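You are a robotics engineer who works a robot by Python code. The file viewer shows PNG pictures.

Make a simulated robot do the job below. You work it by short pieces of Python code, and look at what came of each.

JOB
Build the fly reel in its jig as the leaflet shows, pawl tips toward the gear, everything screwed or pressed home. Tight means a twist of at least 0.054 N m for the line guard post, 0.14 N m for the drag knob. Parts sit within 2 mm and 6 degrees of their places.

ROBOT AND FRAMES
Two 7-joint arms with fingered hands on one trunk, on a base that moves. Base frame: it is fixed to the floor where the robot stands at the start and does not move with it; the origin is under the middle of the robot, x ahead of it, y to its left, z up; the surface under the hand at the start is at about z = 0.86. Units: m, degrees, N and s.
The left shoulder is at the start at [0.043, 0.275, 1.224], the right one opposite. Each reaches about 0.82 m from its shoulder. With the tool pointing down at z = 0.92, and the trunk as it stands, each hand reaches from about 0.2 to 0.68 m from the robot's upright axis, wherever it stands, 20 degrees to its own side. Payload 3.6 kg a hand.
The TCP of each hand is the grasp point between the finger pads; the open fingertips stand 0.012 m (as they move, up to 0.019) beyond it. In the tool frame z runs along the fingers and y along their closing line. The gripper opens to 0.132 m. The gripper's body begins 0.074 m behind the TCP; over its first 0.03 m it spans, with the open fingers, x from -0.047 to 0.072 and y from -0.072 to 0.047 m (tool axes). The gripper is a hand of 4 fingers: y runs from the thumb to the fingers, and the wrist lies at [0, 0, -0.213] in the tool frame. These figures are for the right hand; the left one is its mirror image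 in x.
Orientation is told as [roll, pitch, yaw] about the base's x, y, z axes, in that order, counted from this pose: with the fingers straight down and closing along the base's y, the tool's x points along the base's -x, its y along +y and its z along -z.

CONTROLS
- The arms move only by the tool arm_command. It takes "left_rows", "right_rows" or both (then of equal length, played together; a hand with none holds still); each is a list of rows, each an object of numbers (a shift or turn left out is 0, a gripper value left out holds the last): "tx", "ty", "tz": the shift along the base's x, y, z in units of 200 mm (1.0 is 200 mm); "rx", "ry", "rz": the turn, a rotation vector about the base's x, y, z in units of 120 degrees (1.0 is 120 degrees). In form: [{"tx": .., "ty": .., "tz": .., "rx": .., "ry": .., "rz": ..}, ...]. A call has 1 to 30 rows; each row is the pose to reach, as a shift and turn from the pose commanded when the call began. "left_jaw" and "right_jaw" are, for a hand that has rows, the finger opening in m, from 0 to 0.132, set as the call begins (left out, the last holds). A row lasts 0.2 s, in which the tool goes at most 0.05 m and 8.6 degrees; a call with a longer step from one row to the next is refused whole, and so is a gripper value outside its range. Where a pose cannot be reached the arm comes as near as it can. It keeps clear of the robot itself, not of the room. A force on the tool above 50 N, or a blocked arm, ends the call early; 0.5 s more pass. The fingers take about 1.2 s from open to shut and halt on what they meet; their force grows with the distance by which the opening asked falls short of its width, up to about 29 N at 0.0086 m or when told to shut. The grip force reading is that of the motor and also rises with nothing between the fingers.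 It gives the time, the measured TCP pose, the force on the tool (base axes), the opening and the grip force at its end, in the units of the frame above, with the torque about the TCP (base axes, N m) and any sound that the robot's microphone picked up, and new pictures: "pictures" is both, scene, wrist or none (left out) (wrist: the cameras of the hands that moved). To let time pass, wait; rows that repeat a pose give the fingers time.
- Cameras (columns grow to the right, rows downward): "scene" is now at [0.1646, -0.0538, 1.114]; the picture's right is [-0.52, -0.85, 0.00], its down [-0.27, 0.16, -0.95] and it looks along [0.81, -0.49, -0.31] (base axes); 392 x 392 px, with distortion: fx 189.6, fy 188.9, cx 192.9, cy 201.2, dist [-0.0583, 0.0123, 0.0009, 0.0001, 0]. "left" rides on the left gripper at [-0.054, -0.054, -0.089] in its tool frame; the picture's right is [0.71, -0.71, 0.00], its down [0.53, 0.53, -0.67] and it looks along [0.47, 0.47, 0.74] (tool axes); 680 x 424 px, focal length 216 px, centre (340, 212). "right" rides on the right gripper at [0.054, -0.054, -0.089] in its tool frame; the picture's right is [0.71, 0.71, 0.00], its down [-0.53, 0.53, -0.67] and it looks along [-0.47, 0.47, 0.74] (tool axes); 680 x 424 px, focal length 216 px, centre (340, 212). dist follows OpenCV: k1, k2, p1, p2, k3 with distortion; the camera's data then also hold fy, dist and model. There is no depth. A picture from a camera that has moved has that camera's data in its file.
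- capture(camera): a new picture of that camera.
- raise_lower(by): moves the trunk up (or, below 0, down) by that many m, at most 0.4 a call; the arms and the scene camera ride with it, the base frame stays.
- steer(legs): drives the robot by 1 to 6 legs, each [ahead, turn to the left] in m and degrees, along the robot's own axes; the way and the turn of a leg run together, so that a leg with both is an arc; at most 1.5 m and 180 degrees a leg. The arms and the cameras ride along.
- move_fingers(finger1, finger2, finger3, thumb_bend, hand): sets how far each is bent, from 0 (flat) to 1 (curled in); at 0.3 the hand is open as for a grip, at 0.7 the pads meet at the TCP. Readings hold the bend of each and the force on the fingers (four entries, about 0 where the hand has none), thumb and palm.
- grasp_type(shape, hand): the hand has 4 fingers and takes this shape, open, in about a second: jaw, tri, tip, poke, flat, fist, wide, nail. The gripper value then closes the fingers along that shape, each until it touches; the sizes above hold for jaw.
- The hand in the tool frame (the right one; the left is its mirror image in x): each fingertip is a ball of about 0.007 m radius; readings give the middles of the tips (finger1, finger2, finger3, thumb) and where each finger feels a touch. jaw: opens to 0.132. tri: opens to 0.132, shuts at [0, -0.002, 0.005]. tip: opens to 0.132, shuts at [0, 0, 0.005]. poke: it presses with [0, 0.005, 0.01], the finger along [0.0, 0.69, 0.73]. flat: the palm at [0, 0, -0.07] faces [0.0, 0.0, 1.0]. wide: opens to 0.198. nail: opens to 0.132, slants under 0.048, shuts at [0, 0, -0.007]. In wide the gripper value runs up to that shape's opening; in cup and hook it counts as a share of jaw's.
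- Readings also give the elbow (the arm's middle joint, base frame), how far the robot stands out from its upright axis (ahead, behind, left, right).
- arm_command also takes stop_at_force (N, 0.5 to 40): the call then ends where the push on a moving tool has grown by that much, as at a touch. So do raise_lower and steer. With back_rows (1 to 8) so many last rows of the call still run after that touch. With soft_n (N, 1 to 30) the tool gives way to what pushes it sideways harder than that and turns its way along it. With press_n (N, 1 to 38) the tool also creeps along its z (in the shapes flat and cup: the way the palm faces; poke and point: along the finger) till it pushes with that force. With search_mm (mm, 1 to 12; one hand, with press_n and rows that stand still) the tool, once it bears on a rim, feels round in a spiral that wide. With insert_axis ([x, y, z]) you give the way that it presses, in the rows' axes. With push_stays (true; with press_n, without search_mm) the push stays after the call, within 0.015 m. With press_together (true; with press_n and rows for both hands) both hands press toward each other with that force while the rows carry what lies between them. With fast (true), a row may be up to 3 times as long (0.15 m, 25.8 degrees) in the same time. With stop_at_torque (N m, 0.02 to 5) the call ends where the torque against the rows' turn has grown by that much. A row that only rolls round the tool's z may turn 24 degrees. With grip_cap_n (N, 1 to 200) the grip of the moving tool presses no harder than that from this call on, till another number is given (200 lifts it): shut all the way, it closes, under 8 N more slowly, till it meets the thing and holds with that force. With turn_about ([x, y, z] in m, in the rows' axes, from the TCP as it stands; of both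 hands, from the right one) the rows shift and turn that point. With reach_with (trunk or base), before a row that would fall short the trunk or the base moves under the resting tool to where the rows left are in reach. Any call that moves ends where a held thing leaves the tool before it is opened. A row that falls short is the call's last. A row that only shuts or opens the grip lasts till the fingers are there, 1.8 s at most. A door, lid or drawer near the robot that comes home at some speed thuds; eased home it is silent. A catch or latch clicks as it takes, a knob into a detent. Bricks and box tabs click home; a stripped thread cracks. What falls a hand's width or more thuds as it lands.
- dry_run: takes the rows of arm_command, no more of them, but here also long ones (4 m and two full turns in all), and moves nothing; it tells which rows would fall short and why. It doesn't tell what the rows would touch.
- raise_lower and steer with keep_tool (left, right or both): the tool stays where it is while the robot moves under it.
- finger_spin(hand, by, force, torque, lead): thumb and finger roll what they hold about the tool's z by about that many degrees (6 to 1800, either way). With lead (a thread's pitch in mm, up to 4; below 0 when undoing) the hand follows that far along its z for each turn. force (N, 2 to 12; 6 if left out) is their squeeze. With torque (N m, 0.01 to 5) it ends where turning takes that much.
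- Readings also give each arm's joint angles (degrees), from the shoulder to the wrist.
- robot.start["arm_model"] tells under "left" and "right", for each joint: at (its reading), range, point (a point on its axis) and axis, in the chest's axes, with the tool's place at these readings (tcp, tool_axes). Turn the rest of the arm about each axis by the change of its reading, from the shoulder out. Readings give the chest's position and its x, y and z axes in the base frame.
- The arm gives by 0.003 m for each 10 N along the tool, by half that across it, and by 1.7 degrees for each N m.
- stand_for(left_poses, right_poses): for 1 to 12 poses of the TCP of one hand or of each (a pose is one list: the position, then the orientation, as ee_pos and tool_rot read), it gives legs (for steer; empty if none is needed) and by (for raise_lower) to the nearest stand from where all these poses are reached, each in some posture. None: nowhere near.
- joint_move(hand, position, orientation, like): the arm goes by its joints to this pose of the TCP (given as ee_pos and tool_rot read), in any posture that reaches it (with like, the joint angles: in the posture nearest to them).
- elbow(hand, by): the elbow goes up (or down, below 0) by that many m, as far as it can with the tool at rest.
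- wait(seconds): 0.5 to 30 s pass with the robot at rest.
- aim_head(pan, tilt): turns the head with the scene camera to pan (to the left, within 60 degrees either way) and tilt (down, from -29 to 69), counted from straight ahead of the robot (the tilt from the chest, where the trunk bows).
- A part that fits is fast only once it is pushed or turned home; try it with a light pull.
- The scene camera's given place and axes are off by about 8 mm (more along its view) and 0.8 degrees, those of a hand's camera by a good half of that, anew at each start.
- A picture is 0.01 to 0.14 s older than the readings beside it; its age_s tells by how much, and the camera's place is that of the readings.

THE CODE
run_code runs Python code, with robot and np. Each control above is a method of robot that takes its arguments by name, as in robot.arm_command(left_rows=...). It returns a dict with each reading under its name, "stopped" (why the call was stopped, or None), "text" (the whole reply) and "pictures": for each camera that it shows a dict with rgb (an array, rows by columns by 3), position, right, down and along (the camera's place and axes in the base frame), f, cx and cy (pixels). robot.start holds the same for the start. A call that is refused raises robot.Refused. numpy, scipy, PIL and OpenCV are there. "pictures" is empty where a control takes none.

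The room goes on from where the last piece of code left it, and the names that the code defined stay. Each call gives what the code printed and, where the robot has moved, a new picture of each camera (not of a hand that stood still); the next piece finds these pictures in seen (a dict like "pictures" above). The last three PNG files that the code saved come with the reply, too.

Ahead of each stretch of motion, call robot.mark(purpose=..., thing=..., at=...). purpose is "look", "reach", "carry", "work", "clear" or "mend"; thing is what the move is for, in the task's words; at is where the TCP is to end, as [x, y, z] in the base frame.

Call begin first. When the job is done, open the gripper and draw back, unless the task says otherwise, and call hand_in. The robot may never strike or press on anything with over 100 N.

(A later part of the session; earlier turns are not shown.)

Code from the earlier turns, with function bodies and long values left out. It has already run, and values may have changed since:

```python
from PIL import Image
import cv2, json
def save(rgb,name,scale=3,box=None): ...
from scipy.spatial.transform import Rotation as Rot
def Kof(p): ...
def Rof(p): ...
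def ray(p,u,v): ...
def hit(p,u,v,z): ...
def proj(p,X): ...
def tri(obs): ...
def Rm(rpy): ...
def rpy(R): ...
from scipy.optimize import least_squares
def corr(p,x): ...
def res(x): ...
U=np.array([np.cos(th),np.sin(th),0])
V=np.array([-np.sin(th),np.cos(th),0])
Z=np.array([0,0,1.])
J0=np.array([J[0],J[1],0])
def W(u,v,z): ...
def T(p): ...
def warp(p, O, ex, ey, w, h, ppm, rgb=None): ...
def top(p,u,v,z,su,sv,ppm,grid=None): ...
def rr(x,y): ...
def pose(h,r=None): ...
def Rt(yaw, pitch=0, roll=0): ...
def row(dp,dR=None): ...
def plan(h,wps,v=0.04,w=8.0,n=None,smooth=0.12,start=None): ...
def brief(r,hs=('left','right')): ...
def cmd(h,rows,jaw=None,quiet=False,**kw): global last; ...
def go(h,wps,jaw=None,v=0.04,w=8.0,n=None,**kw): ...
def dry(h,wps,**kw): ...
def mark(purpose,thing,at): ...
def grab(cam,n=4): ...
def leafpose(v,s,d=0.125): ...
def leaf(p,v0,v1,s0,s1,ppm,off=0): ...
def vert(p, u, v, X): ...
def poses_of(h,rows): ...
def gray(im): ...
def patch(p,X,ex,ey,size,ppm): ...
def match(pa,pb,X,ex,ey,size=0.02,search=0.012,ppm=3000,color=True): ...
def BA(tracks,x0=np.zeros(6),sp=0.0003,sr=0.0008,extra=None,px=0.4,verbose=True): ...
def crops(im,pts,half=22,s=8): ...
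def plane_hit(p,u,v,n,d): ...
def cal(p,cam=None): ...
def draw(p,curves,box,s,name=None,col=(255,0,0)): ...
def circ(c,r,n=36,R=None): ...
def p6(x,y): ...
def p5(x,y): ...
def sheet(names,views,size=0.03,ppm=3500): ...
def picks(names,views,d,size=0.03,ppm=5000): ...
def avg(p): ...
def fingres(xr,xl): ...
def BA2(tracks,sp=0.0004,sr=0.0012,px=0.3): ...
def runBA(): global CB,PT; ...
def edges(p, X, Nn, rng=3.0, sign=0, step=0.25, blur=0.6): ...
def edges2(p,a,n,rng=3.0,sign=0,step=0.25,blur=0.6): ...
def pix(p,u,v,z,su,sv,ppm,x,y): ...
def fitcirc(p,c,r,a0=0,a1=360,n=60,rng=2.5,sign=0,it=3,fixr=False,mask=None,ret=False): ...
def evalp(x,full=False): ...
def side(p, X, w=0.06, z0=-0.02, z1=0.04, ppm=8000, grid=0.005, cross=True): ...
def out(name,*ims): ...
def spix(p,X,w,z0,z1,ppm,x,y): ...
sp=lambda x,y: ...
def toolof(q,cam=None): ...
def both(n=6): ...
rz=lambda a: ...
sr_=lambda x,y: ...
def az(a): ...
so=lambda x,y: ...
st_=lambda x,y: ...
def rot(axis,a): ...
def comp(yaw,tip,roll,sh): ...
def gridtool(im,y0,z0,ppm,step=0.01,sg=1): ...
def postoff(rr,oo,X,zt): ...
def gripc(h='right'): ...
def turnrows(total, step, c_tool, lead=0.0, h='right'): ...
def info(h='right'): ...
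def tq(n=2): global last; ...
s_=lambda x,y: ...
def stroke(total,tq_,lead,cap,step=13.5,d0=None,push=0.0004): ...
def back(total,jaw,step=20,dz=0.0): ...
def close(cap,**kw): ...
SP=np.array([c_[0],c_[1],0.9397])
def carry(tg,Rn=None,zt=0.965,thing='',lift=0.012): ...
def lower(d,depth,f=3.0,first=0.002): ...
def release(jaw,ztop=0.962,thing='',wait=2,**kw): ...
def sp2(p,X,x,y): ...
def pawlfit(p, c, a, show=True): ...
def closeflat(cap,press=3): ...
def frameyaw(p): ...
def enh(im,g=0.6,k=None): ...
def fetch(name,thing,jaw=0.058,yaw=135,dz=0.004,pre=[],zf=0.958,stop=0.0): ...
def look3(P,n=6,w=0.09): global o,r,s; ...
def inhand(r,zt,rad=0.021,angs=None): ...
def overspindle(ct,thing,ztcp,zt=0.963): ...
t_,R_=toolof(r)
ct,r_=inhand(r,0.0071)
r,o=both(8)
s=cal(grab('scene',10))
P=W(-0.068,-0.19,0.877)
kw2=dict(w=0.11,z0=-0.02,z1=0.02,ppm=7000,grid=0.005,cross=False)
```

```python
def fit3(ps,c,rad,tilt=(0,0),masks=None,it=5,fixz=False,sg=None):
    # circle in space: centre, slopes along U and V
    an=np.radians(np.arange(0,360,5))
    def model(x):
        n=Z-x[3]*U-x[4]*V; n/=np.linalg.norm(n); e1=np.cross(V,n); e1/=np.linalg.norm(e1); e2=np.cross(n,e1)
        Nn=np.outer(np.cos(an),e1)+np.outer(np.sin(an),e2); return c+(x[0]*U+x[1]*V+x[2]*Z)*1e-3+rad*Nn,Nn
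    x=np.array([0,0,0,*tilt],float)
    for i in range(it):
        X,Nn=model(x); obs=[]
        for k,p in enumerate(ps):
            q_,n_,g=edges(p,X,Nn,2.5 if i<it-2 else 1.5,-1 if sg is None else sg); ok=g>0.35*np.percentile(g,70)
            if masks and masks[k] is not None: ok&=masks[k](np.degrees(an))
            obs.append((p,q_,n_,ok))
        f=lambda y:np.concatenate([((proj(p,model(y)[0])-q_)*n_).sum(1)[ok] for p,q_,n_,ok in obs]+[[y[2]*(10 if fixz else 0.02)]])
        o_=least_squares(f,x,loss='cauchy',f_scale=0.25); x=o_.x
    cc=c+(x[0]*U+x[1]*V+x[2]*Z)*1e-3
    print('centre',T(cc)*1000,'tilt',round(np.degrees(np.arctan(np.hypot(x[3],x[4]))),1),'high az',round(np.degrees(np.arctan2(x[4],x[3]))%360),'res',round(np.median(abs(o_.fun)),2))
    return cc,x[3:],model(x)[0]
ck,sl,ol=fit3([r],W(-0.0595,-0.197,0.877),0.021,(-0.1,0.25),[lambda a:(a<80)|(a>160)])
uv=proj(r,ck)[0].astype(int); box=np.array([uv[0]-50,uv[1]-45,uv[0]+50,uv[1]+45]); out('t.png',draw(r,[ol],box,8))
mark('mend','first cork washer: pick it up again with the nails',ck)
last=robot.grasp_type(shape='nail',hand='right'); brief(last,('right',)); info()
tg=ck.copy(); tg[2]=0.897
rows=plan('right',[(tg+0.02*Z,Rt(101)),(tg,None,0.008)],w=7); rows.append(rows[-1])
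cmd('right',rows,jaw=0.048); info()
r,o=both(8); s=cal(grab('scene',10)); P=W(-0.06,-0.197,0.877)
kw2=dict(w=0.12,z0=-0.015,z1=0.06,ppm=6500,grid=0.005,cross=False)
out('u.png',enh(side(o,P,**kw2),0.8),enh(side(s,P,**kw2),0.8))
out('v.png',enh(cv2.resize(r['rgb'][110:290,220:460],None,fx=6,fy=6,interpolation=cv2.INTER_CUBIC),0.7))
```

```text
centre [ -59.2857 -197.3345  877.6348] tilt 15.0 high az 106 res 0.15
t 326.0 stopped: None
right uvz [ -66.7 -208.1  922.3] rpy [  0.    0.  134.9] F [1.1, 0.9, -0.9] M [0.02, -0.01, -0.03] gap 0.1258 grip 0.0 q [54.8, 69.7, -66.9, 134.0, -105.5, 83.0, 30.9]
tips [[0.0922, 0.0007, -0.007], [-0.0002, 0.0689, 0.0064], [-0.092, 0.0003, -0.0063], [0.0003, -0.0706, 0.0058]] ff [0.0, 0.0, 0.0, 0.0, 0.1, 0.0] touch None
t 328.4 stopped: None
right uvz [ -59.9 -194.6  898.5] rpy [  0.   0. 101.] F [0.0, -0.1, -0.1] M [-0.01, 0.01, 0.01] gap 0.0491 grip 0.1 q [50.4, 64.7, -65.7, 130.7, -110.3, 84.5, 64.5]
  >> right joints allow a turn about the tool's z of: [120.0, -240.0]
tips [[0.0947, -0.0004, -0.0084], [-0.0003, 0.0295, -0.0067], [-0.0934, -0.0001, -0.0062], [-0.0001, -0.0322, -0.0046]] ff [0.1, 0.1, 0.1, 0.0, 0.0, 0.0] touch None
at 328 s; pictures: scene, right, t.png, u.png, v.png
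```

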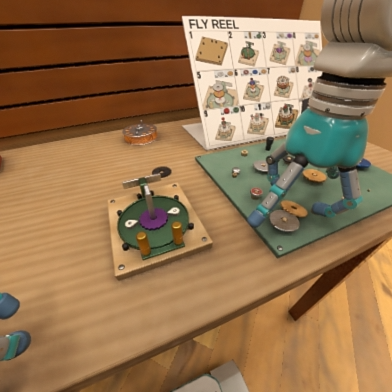

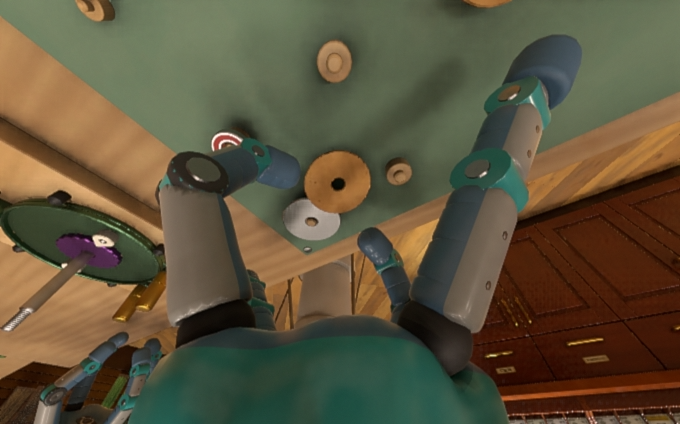

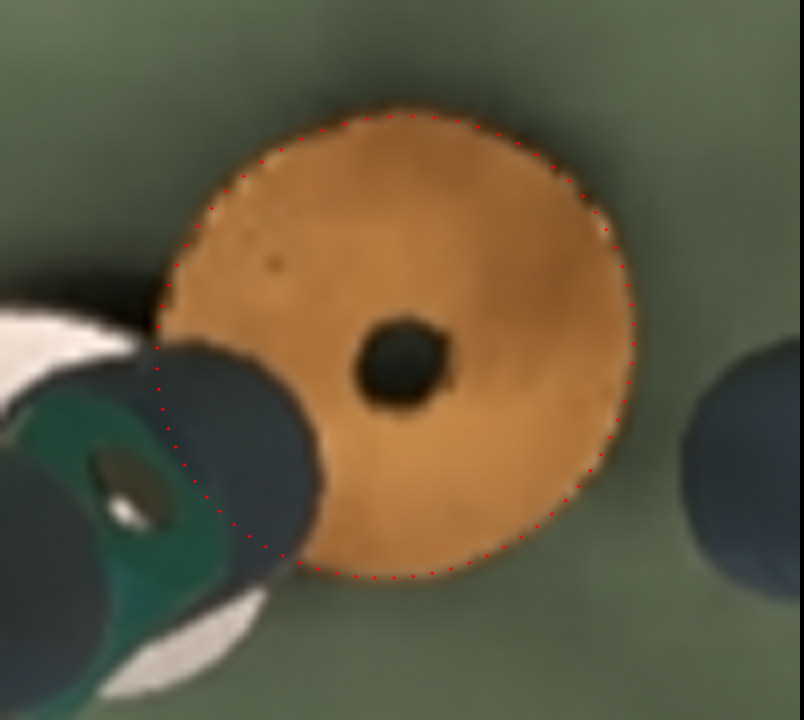

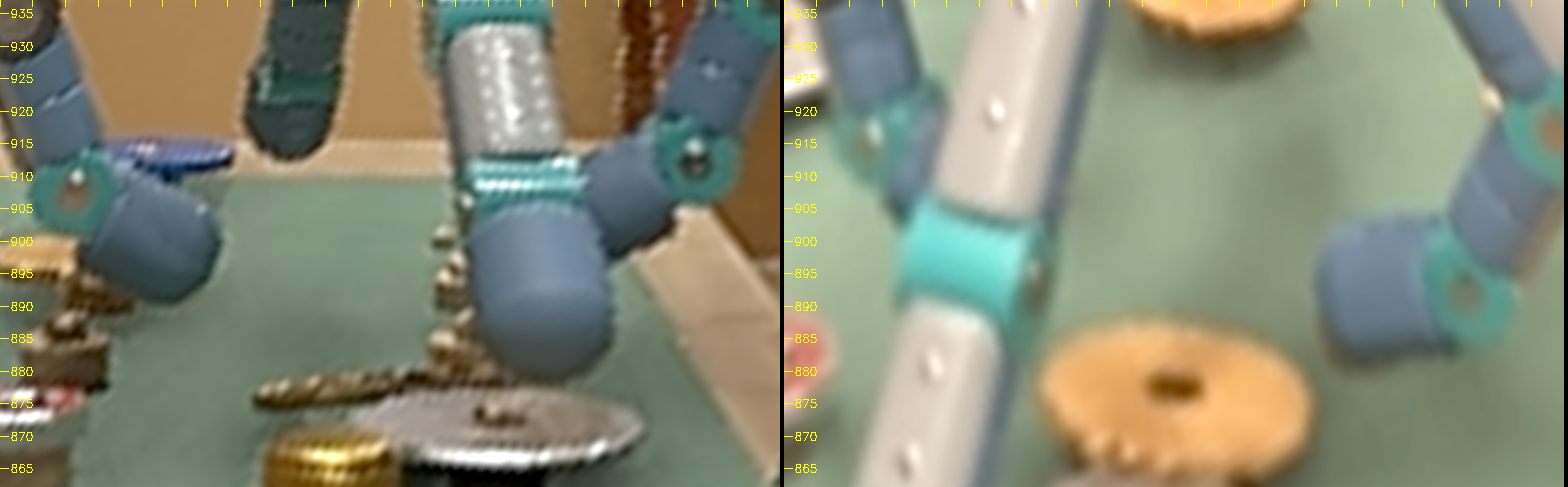

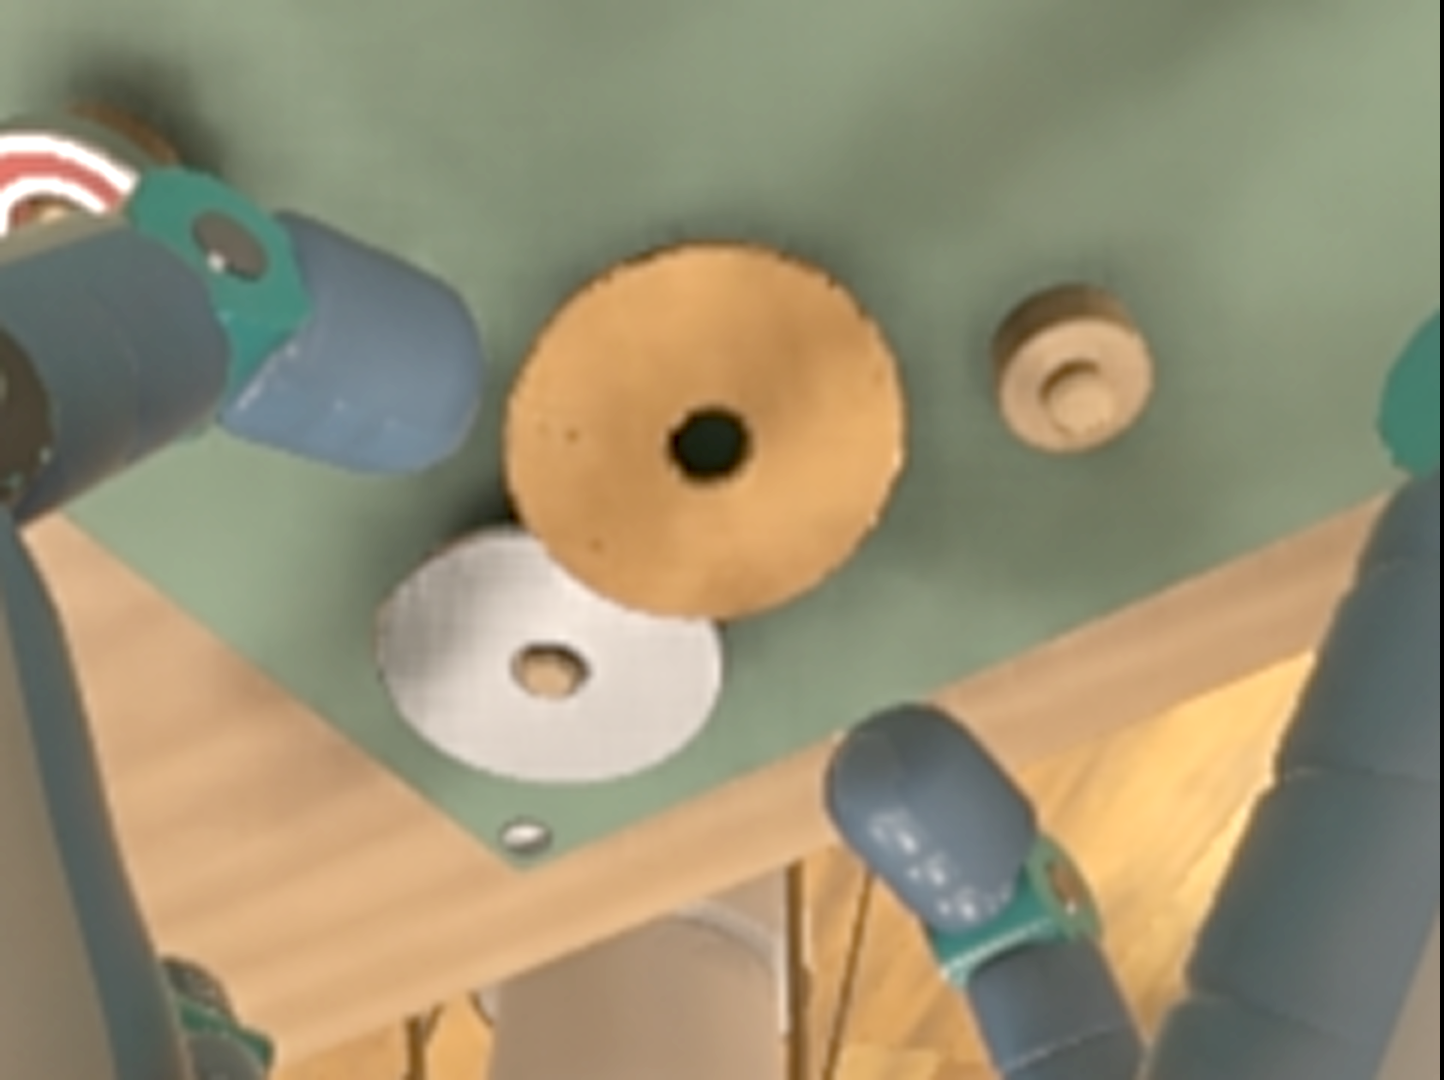

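```python
ck,sl,ol=fit3([r],ck,0.021,sl); t_,R_=toolof(r); print('tool',T(t_)*1000)
d=(ck-t_)*[1,1,0]; print(T(J0+d)*1000)
cmd('right',[row(d*0.8-0.004*Z),row(d-0.009*Z),row(d-0.014*Z),row(d-0.018*Z),row(d-0.021*Z),row(d-0.024*Z),row(d-0.027*Z)],stop_at_force=2.0); info()
r,o=both(8); s=cal(grab('scene',10))
kw2=dict(w=0.12,z0=-0.015,z1=0.04,ppm=6500,grid=0.005,cross=False)
out('u.png',enh(side(o,P,**kw2),0.8),enh(side(s,P,**kw2),0.8))
out('v.png',enh(cv2.resize(r['rgb'][110:290,220:460],None,fx=5,fy=5,interpolation=cv2.INTER_CUBIC),0.7))
```

```text
centre [ -60.0599 -197.0466  877.6749] tilt 14.9 high az 106 res 0.14
tool [ -59.8784 -194.3383  898.2921]
[-0.1815 -2.7084  0.    ]
t 330.2 stopped: None
right uvz [ -59.5 -197.1  871.3] rpy [  0.    0.  100.9] F [0.2, 0.6, 0.5] M [-0.01, 0.02, -0.03] gap 0.0491 grip 0.2 q [47.8, 63.4, -67.5, 128.2, -114.2, 82.4, 63.1]
  >> right joints allow a turn about the tool's z of: [130.0, -240.0]
tips [[0.0947, -0.0004, -0.0084], [0.0, 0.0311, -0.007], [-0.0934, -0.0001, -0.0068], [0.0003, -0.0314, -0.0063]] ff [0.0, 0.0, 0.1, 0.0, 0.0, 0.1] touch None
at 330 s; pictures: scene, right, u.png, v.png
```

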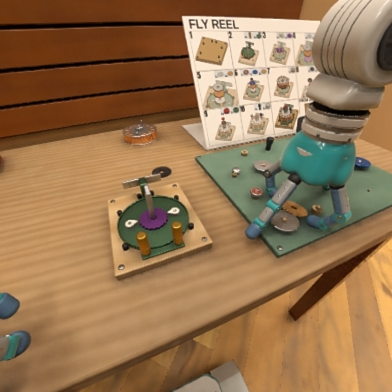

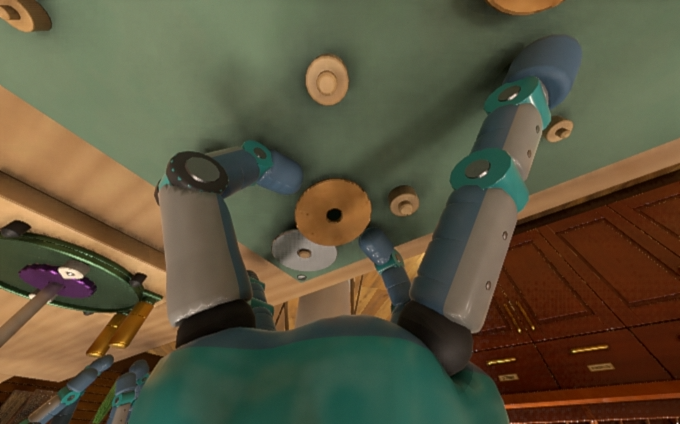

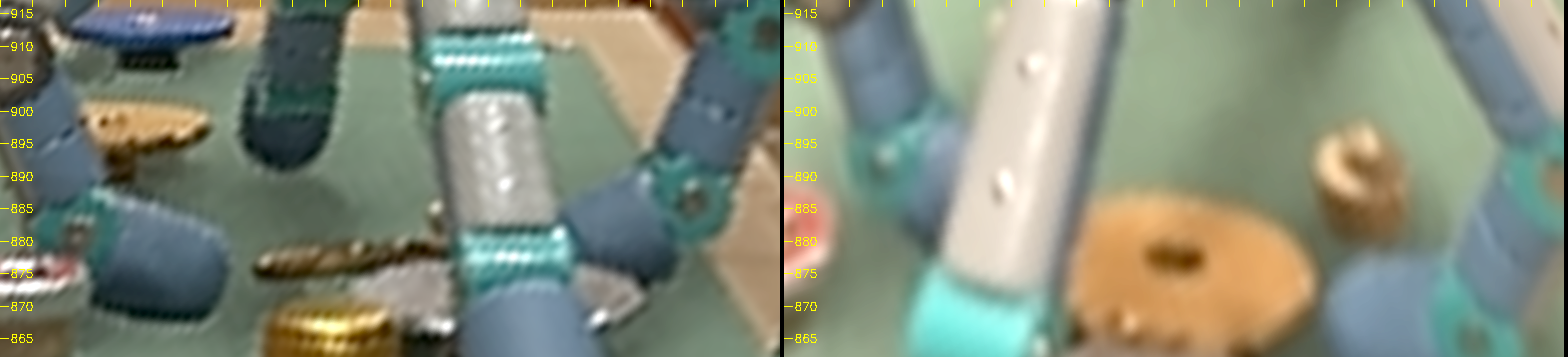

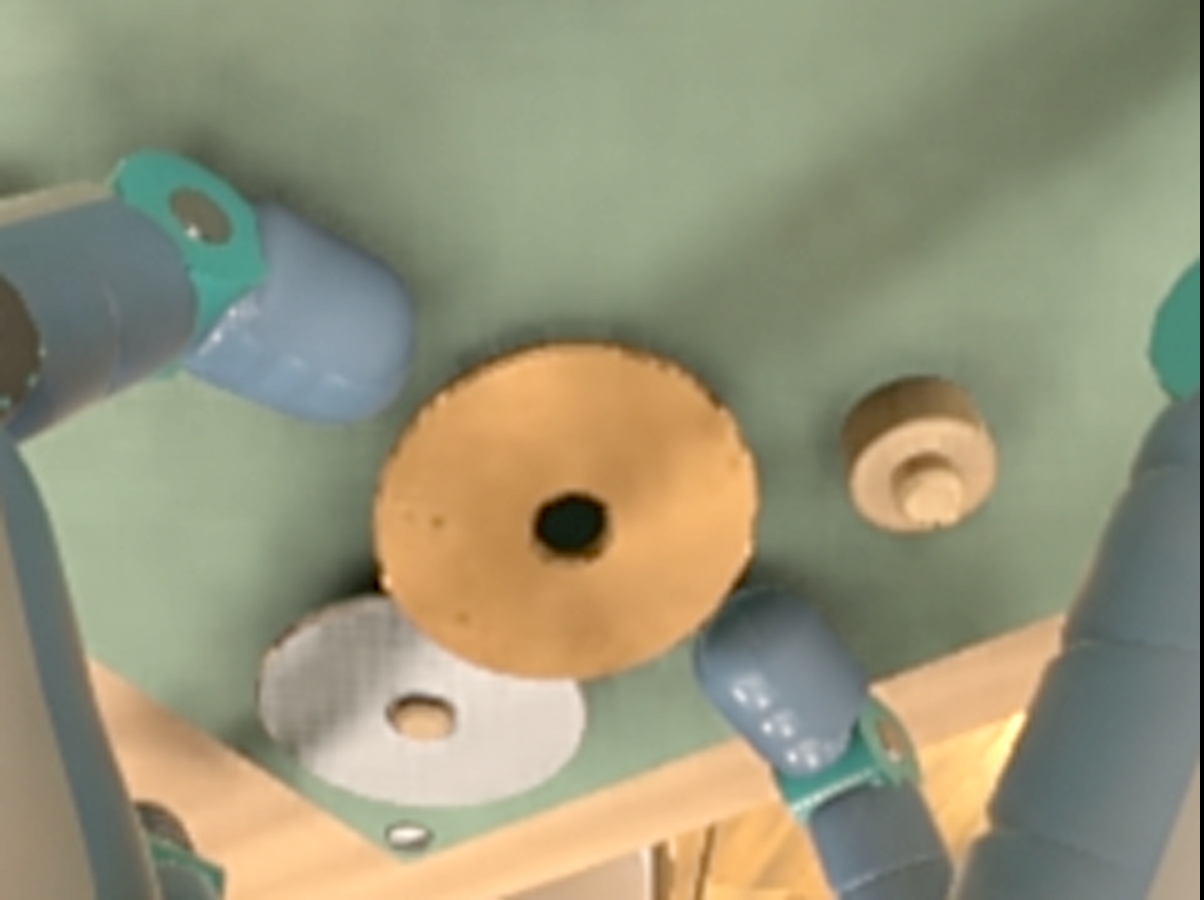

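```python
cmd('right',[row(0.003*Z),row(0.0048*Z),row(0.0048*Z)]); info()
cmd('right',[row(0*Z)]*2,jaw=0.036,grip_cap_n=4); info()
def look4(P,w=0.10,box=(110,290,220,460),n=6,z0=-0.015,z1=0.04):
    global r,o,s
    r,o=both(n); s=cal(grab('scene',n))
    kw2=dict(w=w,z0=z0,z1=z1,ppm=int(780/w),grid=0.005,cross=False)
    out('u.png',enh(side(o,P,**kw2),0.8),enh(side(s,P,**kw2),0.8))
    out('v.png',enh(cv2.resize(r['rgb'][box[0]:box[1],box[2]:box[3]],None,fx=4,fy=4,interpolation=cv2.INTER_CUBIC),0.7))
look4(P)
```

```text
t 330.8 stopped: None
right uvz [ -57.5 -197.9  875.6] rpy [ -0.1   0.  101. ] F [-0.8, 0.5, -0.1] M [-0.04, -0.03, 0.0] gap 0.0491 grip 0.0 q [48.2, 63.6, -67.1, 128.6, -113.6, 82.8, 63.3]
  >> right joints allow a turn about the tool's z of: [130.0, -240.0]
tips [[0.0947, -0.0004, -0.0084], [0.0, 0.0311, -0.007], [-0.0934, -0.0001, -0.0068], [0.0003, -0.0314, -0.0063]] ff [0.0, 0.1, 0.0, 0.0, 0.0, 0.1] touch None
t 331.8 stopped: None
right uvz [ -57.6 -198.   875.6] rpy [  0.   0. 101.] F [0.0, -0.2, 0.2] M [0.0, 0.02, -0.02] gap 0.0366 grip 0.1 q [48.2, 63.6, -67.1, 128.6, -113.5, 82.8, 63.3]
  >> right joints allow a turn about the tool's z of: [130.0, -240.0]
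tips [[0.0947, -0.0004, -0.0084], [-0.0005, 0.025, -0.0072], [-0.0958, -0.0003, -0.0091], [0.0003, -0.0247, -0.0061]] ff [0.1, 0.3, 0.0, 0.0, 0.2, 0.0] touch None
at 332 s; pictures: scene, right, u.png, v.png
```

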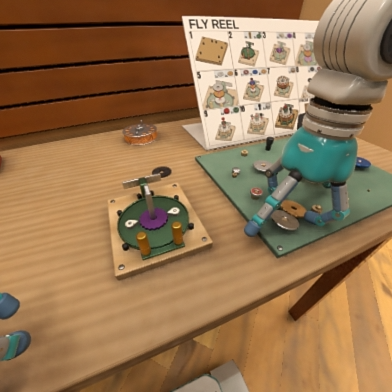

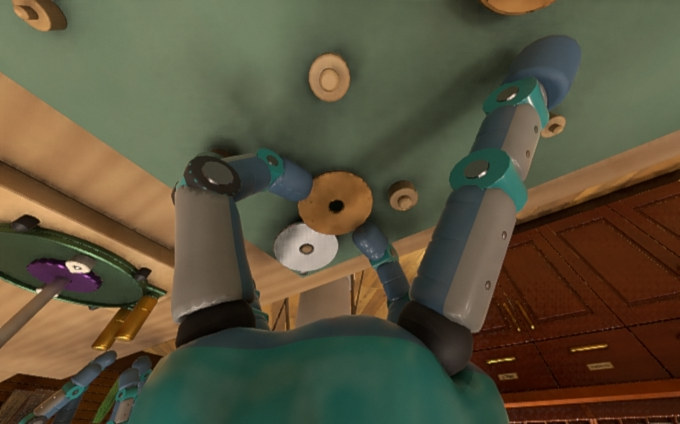

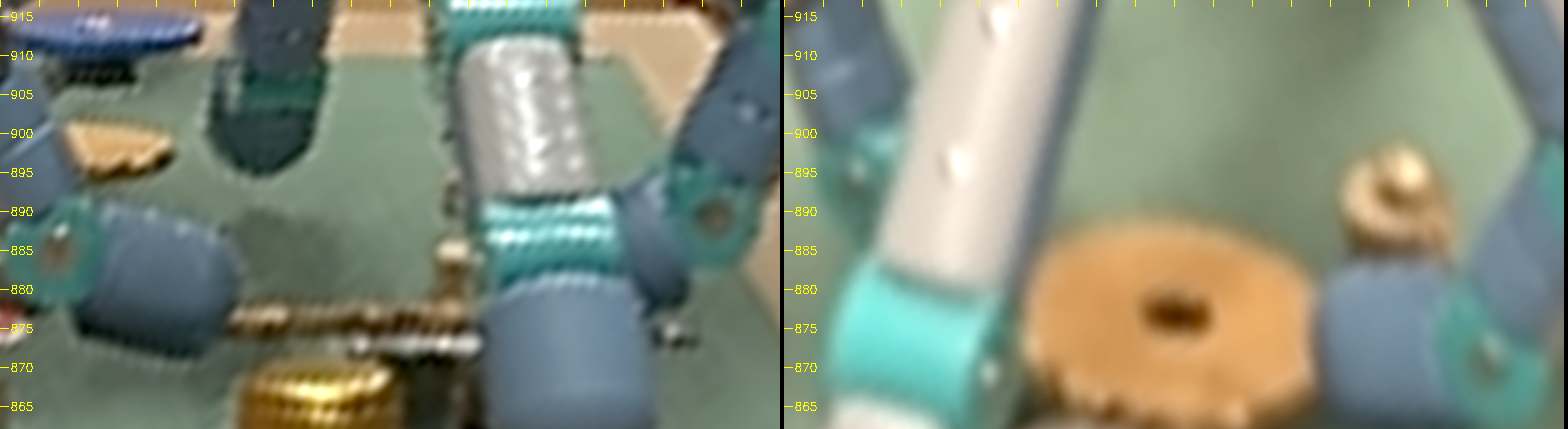

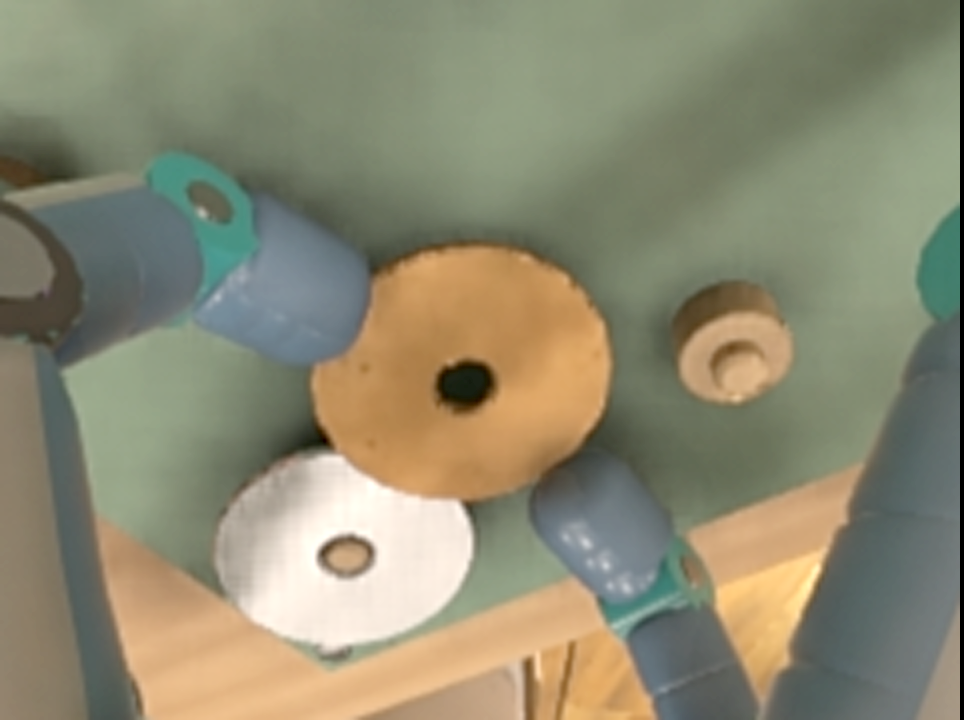

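```python
cmd('right',[row(0.001*Z),row(0.0018*Z),row(0.0018*Z)],jaw=0.030,grip_cap_n=4); info()
look4(P)
```

```text
t 333.0 stopped: None
right uvz [ -57.4 -196.7  876.8] rpy [  0.   0. 101.] F [0.6, -0.5, -0.8] M [0.0, 0.05, 0.0] gap 0.0365 grip 4.2 q [48.4, 63.7, -67.0, 128.8, -113.3, 83.0, 63.4]
  >> right joints allow a turn about the tool's z of: [120.0, -240.0]
tips [[0.086, 0.0004, -0.0028], [-0.0005, 0.025, -0.0072], [-0.0867, -0.0002, -0.0009], [-0.0003, -0.0252, -0.0072]] ff [0.1, 3.3, 0.1, 0.1, 3.3, 0.0] touch [None, [-0.002, 0.0209, -0.0009], None, [0.0029, -0.0209, -0.0006]]
at 333 s; pictures: scene, u.png, v.png
```

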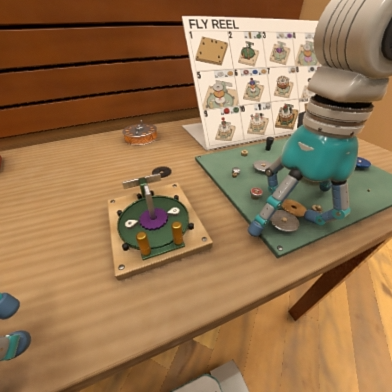

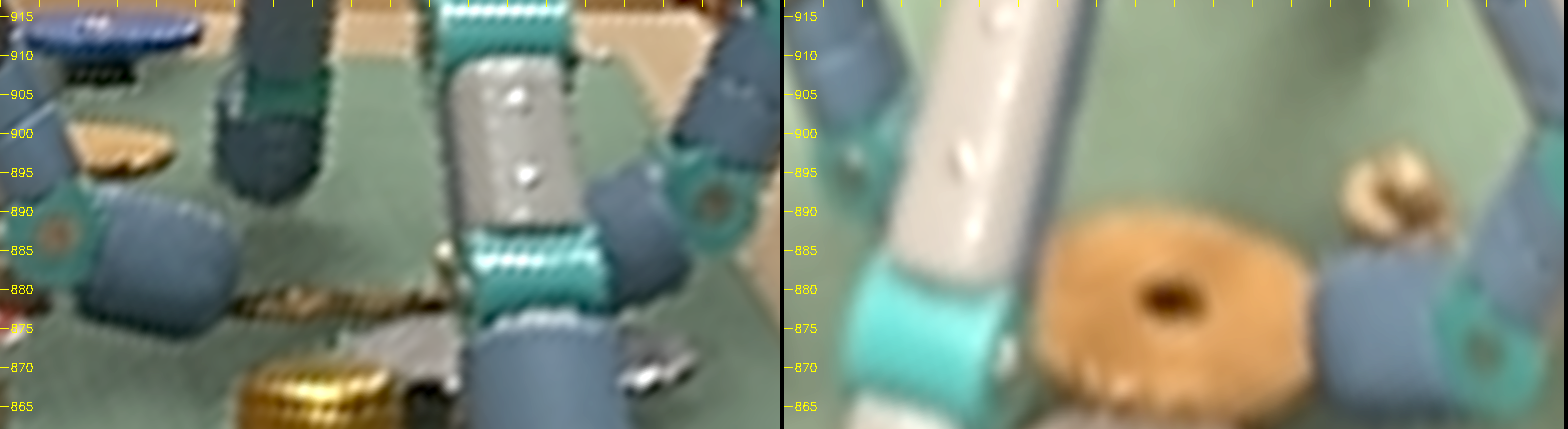

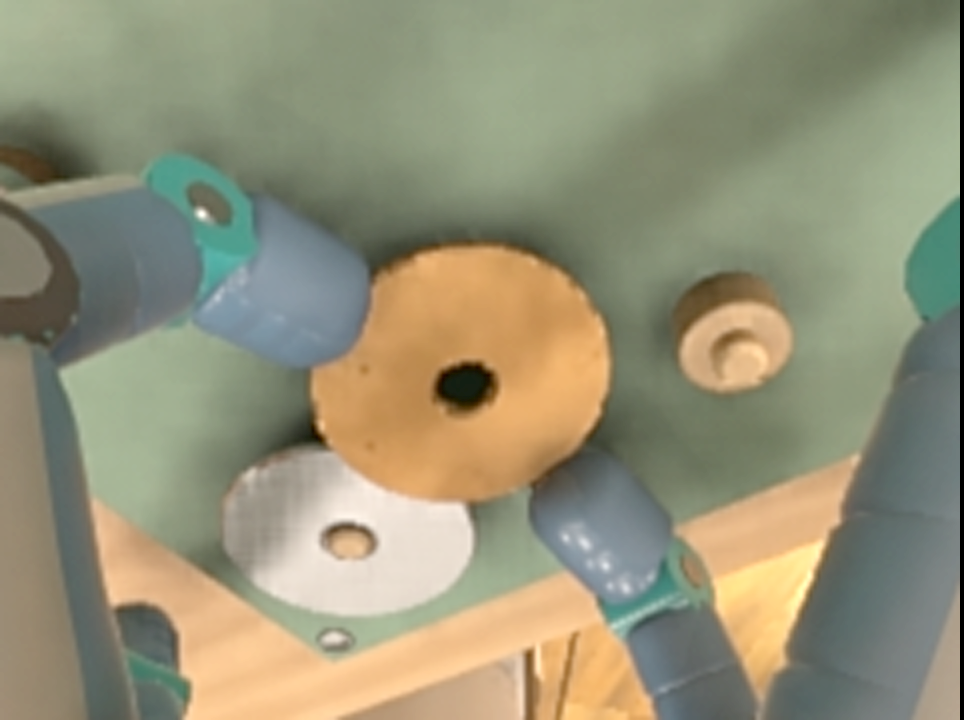

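```python
def discpose(r,zt=-0.002,sl=(0,0),rad=0.021,show=None):
    t_,R_=toolof(r); ay=np.degrees(np.arctan2(R_[:,1]@V,R_[:,1]@U))
    m=lambda a:(abs((a-ay+180)%360-180)>25)&(abs((a-ay)%360-180)>32)
    c,sl,ol=fit3([r],t_+R_@np.array([0,0,zt]),rad,sl,[m],sg=0)
    n=Z-sl[0]*U-sl[1]*V; n/=np.linalg.norm(n); ct=R_.T@(c-t_); nt=R_.T@n
    print('in tool',ct*1000,'normal',nt.round(3))
    if show:
        uv=proj(r,c)[0].astype(int); box=np.array([uv[0]-60,uv[1]-50,uv[0]+60,uv[1]+50]); out(show,enh(draw(r,[ol],box,7),0.8))
    return c,ct,nt
c,ct,nt=discpose(r,-0.002,(-0.03,0.2),show='t.png')
```

```text
centre [ -57.7878 -198.5496  877.7667] tilt 12.1 high az 99 res 0.13
in tool [ 1.7247  0.3414 -0.1237] normal [ 0.21   0.007 -0.978]
at 333 s; pictures: t.png
```

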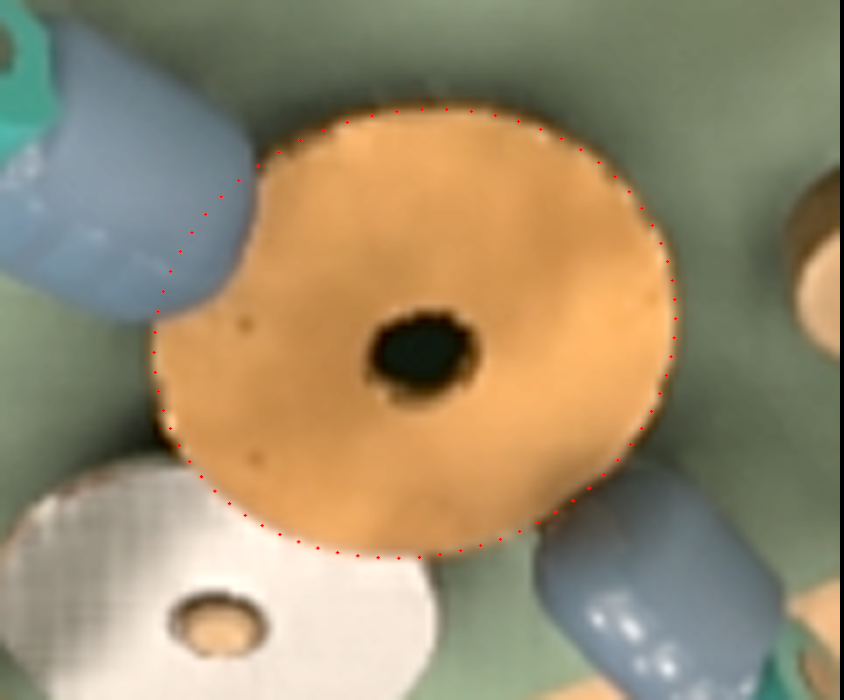

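```python
mark('carry','first cork washer',[SP[0],SP[1],0.885])
cmd('right',[row(z*Z) for z in (0.003,0.009,0.016,0.022)]); info()
r=cal(grab('right',6)); c,ct,nt=discpose(r,0,(-0.03,0.2),show='t.png')
```

```text
t 334.3 stopped: None
right uvz [ -60.9 -198.8  900.3] rpy [ -0.1   0.  101. ] F [-0.1, 0.5, 0.4] M [0.0, 0.02, -0.01] gap 0.0365 grip 3.8 q [50.2, 65.2, -65.1, 130.8, -110.0, 84.7, 64.0]
  >> right joints allow a turn about the tool's z of: [120.0, -240.0]
tips [[0.0849, -0.0004, -0.0006], [-0.0005, 0.025, -0.0072], [-0.0833, 0.0007, -0.0001], [-0.0003, -0.0252, -0.0072]] ff [0.1, 3.4, 0.1, 0.1, 3.2, 0.0] touch [None, [-0.0029, 0.0214, -0.0003], None, [0.003, -0.0213, -0.0008]]
centre [ -61.6015 -199.9997  899.7307] tilt 13.0 high az 94 res 0.16
in tool [1.408  1.0552 0.8842] normal [ 0.223  0.027 -0.974]
at 334 s; pictures: scene, right, t.png
```

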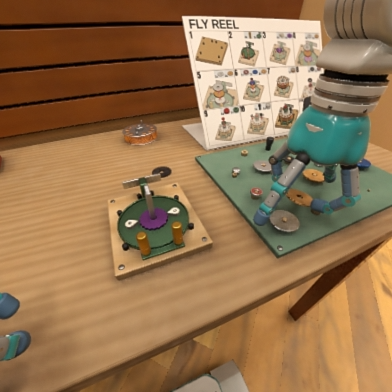

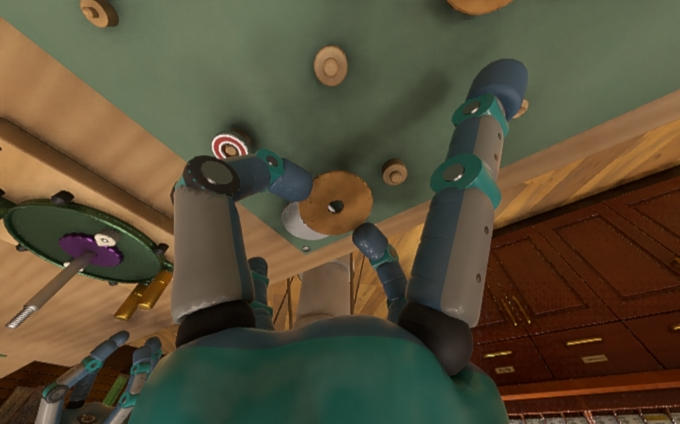

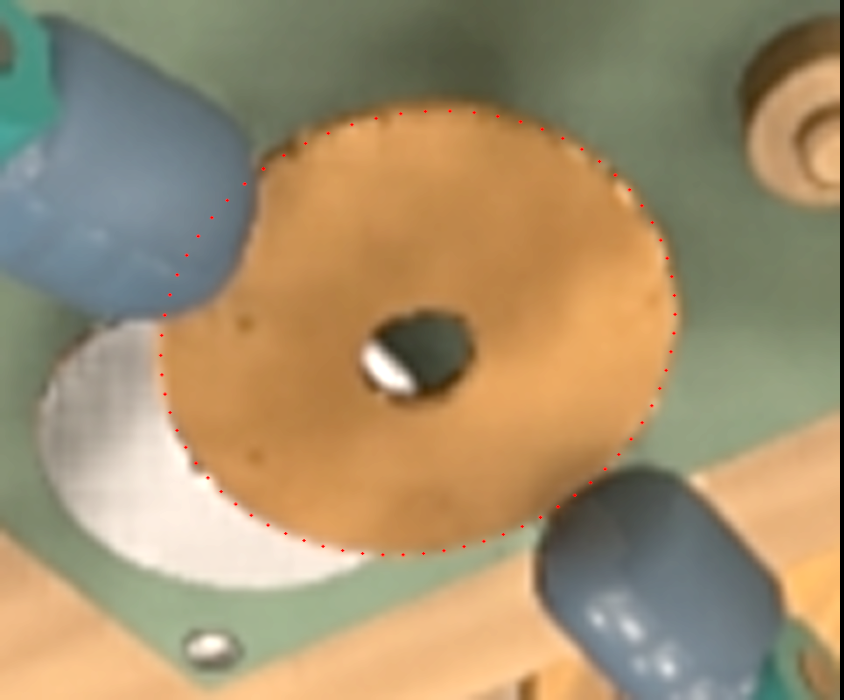

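```python
def level(R,nt):
    n=R@nt; a=np.cross(n,Z); s_=np.linalg.norm(a)
    return Rot.from_rotvec(a/max(s_,1e-9)*np.arcsin(s_)).as_matrix()@R
def overspindle(ct,nt,gap=0.0075,zt=0.962,yaw=135,lift=None):
    Rn=level(Rt(yaw),nt); tg=SP+gap*Z-Rn@ct
    p0,Ra=pose('right'); dirn=(tg-p0)*[1,1,0]; L=np.linalg.norm(dirn); dirn/=L
    b=p0+0.012*dirn; b[2]=0.938; c=tg-0.07*dirn; c[2]=zt; d=tg.copy(); d[2]=zt-0.004
    wps=([(p0+lift*Z,None,0.006)] if lift else [])+[(b,None,0.018),(c,Rn),(d,None,0.022),(tg,None,0.005)]
    rows=plan('right',wps,v=0.04); rows+=[rows[-1]]
    print(robot.dry_run(right_rows=rows)['text'].split('\n')[0][:200])
    cmd('right',rows); info()
ct=np.array([0.0012,0.0007,0.0002]); nt=np.array([0.21,0.01,-0.978])
overspindle(ct,nt)
r,o=both(6); t_,R_=toolof(r); print('tool',T(t_)*1000)
c,ct,nt=discpose(r,0,(0,0),show='v.png')
out('t.png',enh(side(o,SP,w=0.07,z0=-0.02,z1=0.03,ppm=12000,grid=0.002),0.8),top(r,0.0004,0.01,0.8795,0.13,0.13,5000,0.01))
```

```text
every row is in reach
t 337.3 stopped: None
right uvz [  2.5  12.2 945.9] rpy [  0.4  12.1 134.9] F [-0.2, 0.3, 0.1] M [-0.03, 0.03, 0.0] gap 0.0364 grip 4.0 q [78.1, 23.8, -76.1, 104.3, -108.4, 97.2, 49.7]
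  >> right joints allow a turn about the tool's z of: [130.0, -220.0]
tips [[0.0849, -0.0004, -0.0006], [-0.0005, 0.025, -0.0072], [-0.0833, 0.0007, -0.0001], [-0.0003, -0.0252, -0.0072]] ff [0.1, 3.2, 0.0, 0.0, 3.2, 0.1] touch [None, [-0.0042, 0.0218, -0.0004], None, [0.0038, -0.0207, -0.0008]]
tool [  2.2629  12.5997 945.8897]
centre [  3.9333  11.3896 947.5143] tilt 2.7 high az 342 res 0.16
in tool [ 2.3306 -0.3207 -1.1659] normal [ 0.168  0.028 -0.985]
at 337 s; pictures: scene, right, v.png, t.png
```

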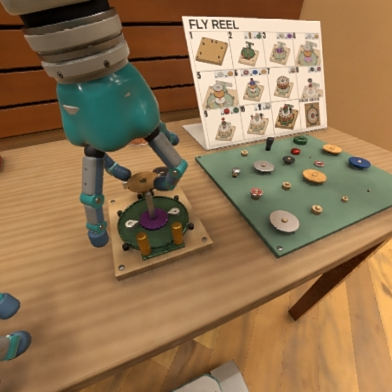

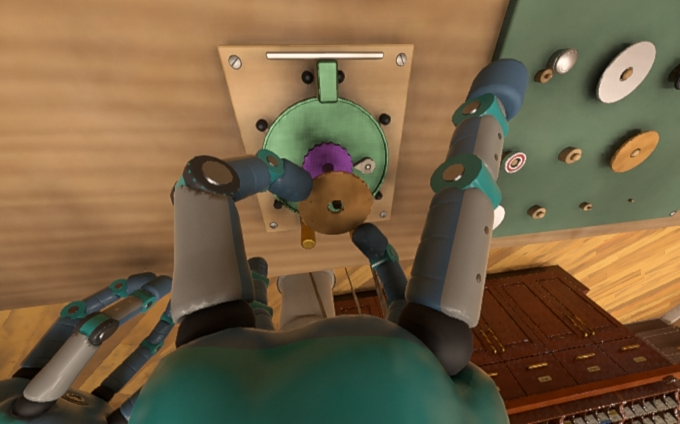

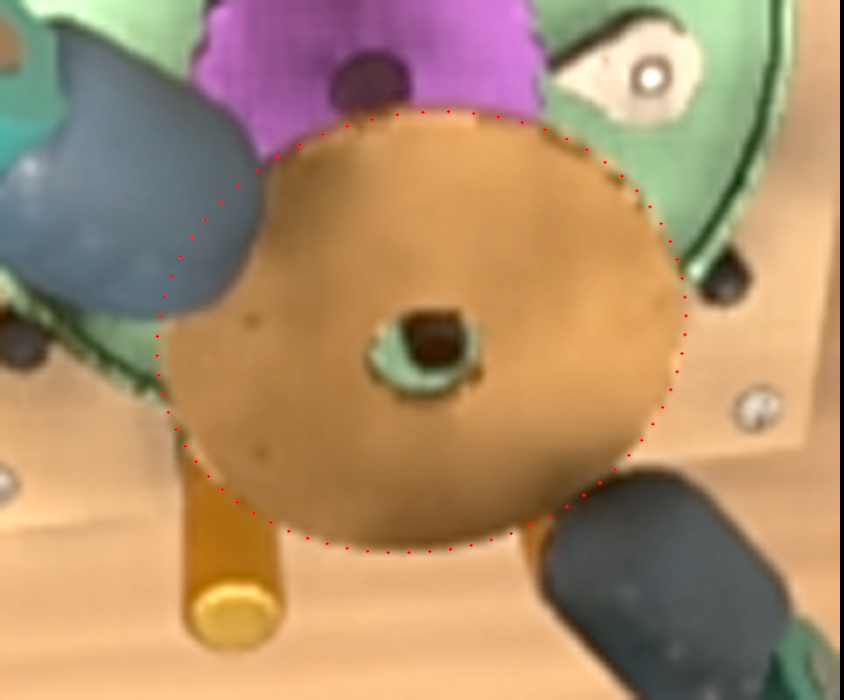

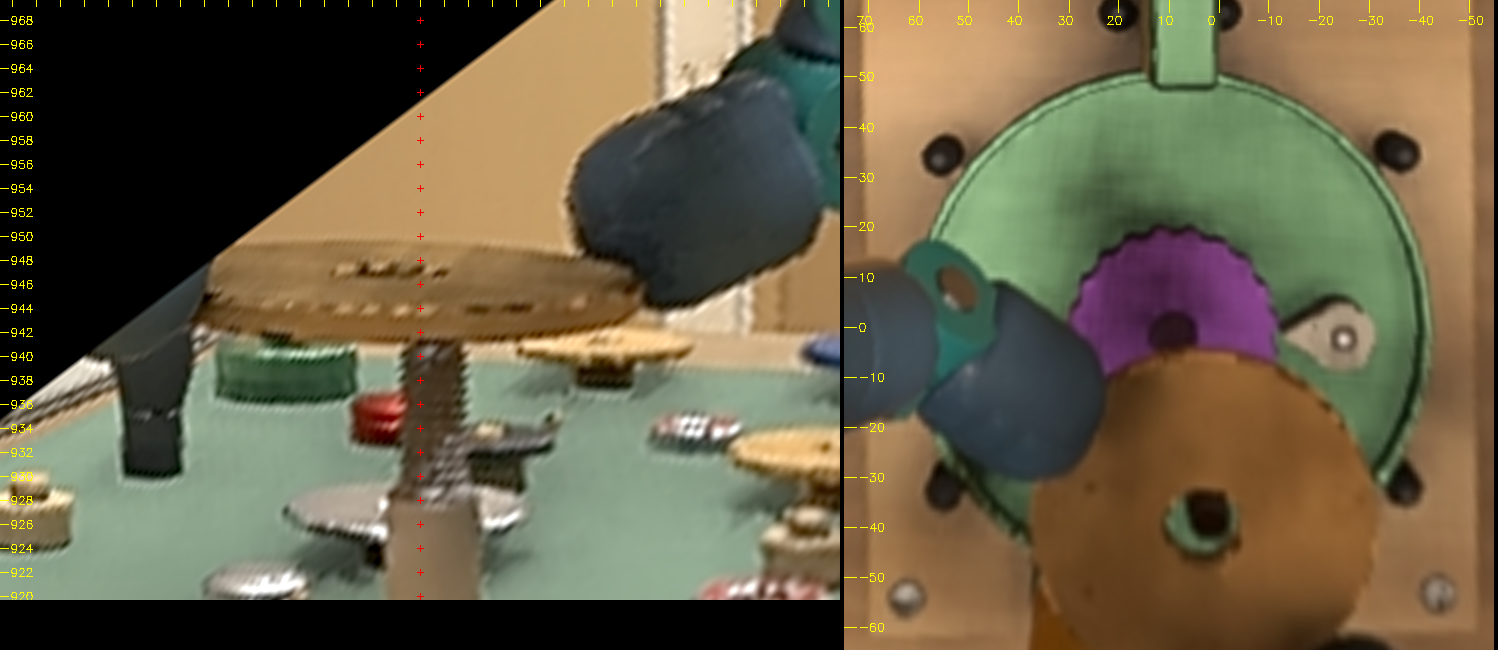

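```python
d=-0.0031*U-0.0016*V
cmd('right',[row(d*0.7),row(d-0.001*Z),row(d-0.004*Z),row(d-0.0075*Z),row(d-0.0075*Z)],stop_at_force=2.0); info()
def lookhole(n=6,zc=None,w=0.06):
    global r,o
    r,o=both(n); t_,R_=toolof(r); print('tool',T(t_)*1000); zc=zc or SP[2]
    out('t.png',enh(side(o,SP,w=w,z0=-0.022,z1=0.016,ppm=int(780/w),grid=0.002),0.8),enh(top(r,0.0,0.01,zc,0.025,0.025,24000,0.002),0.7))
lookhole()
```

```text
t 338.7 stopped: None
right uvz [  0.7  11.8 938.1] rpy [  0.5  12.1 134.9] F [-1.1, 0.5, 0.3] M [0.01, 0.02, 0.01] gap 0.0364 grip 3.5 q [77.3, 23.8, -76.8, 104.7, -109.1, 96.8, 50.2]
  >> right joints allow a turn about the tool's z of: [130.0, -220.0]
tips [[0.0849, -0.0004, -0.0006], [-0.0005, 0.025, -0.0072], [-0.0833, 0.0007, -0.0001], [-0.0003, -0.0252, -0.0072]] ff [0.0, 3.2, 0.0, 0.0, 3.1, 0.1] touch [None, [-0.0044, 0.0209, -0.0014], None, [0.0043, -0.0211, -0.001]]
tool [  0.4769  11.4512 938.6835]
at 339 s; pictures: scene, right, t.png
```

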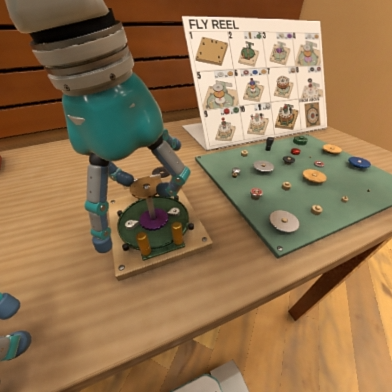

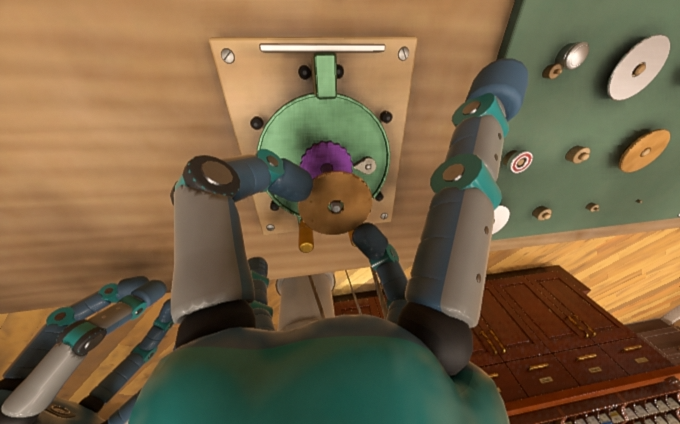

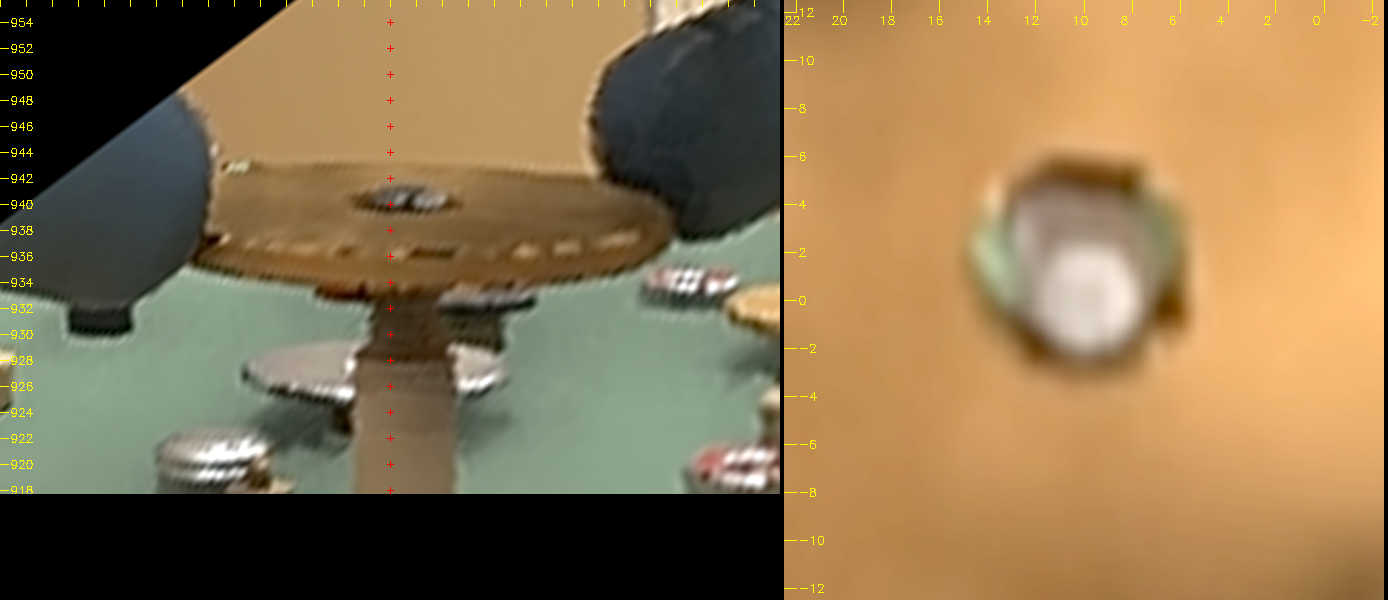

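```python
p0,Ra=pose('right'); d=-0.0002*U-0.0003*V
def untilt(f): return Rot.from_rotvec(Rot.from_matrix(Rt(135)@Ra.T).as_rotvec()*f).as_matrix()
rows=[row(d-0.003*Z),row(d-0.007*Z),row(d-0.011*Z),row(d-0.015*Z),row(d-0.020*Z)]+[row(d-z*Z,untilt(f)) for z,f in ((0.025,0.12),(0.030,0.27),(0.035,0.42),(0.040,0.57),(0.045,0.7),(0.0495,0.75))]
cmd('right',rows,stop_at_force=2.0); info()
look4(W(0,0.01,0.885),w=0.1)
```

```text
t 341.3 stopped: None
right uvz [ -1.2  11.8 888.7] rpy [  0.1   3.1 134.9] F [-0.1, 0.0, -0.2] M [0.0, -0.05, -0.05] gap 0.036 grip 4.1 q [70.4, 25.7, -77.2, 101.3, -110.0, 87.9, 44.0]
  >> right joints allow a turn about the tool's z of: [140.0, -220.0]
tips [[0.0849, -0.0004, -0.0006], [-0.0009, 0.0244, -0.0069], [-0.0833, 0.0007, -0.0001], [-0.0003, -0.0252, -0.0072]] ff [0.1, 3.2, 0.1, 0.1, 3.2, 0.0] touch [None, [-0.0012, 0.0207, -0.0014], None, [-0.0011, -0.0203, -0.001]]
at 341 s; pictures: scene, right, u.png, v.png
```

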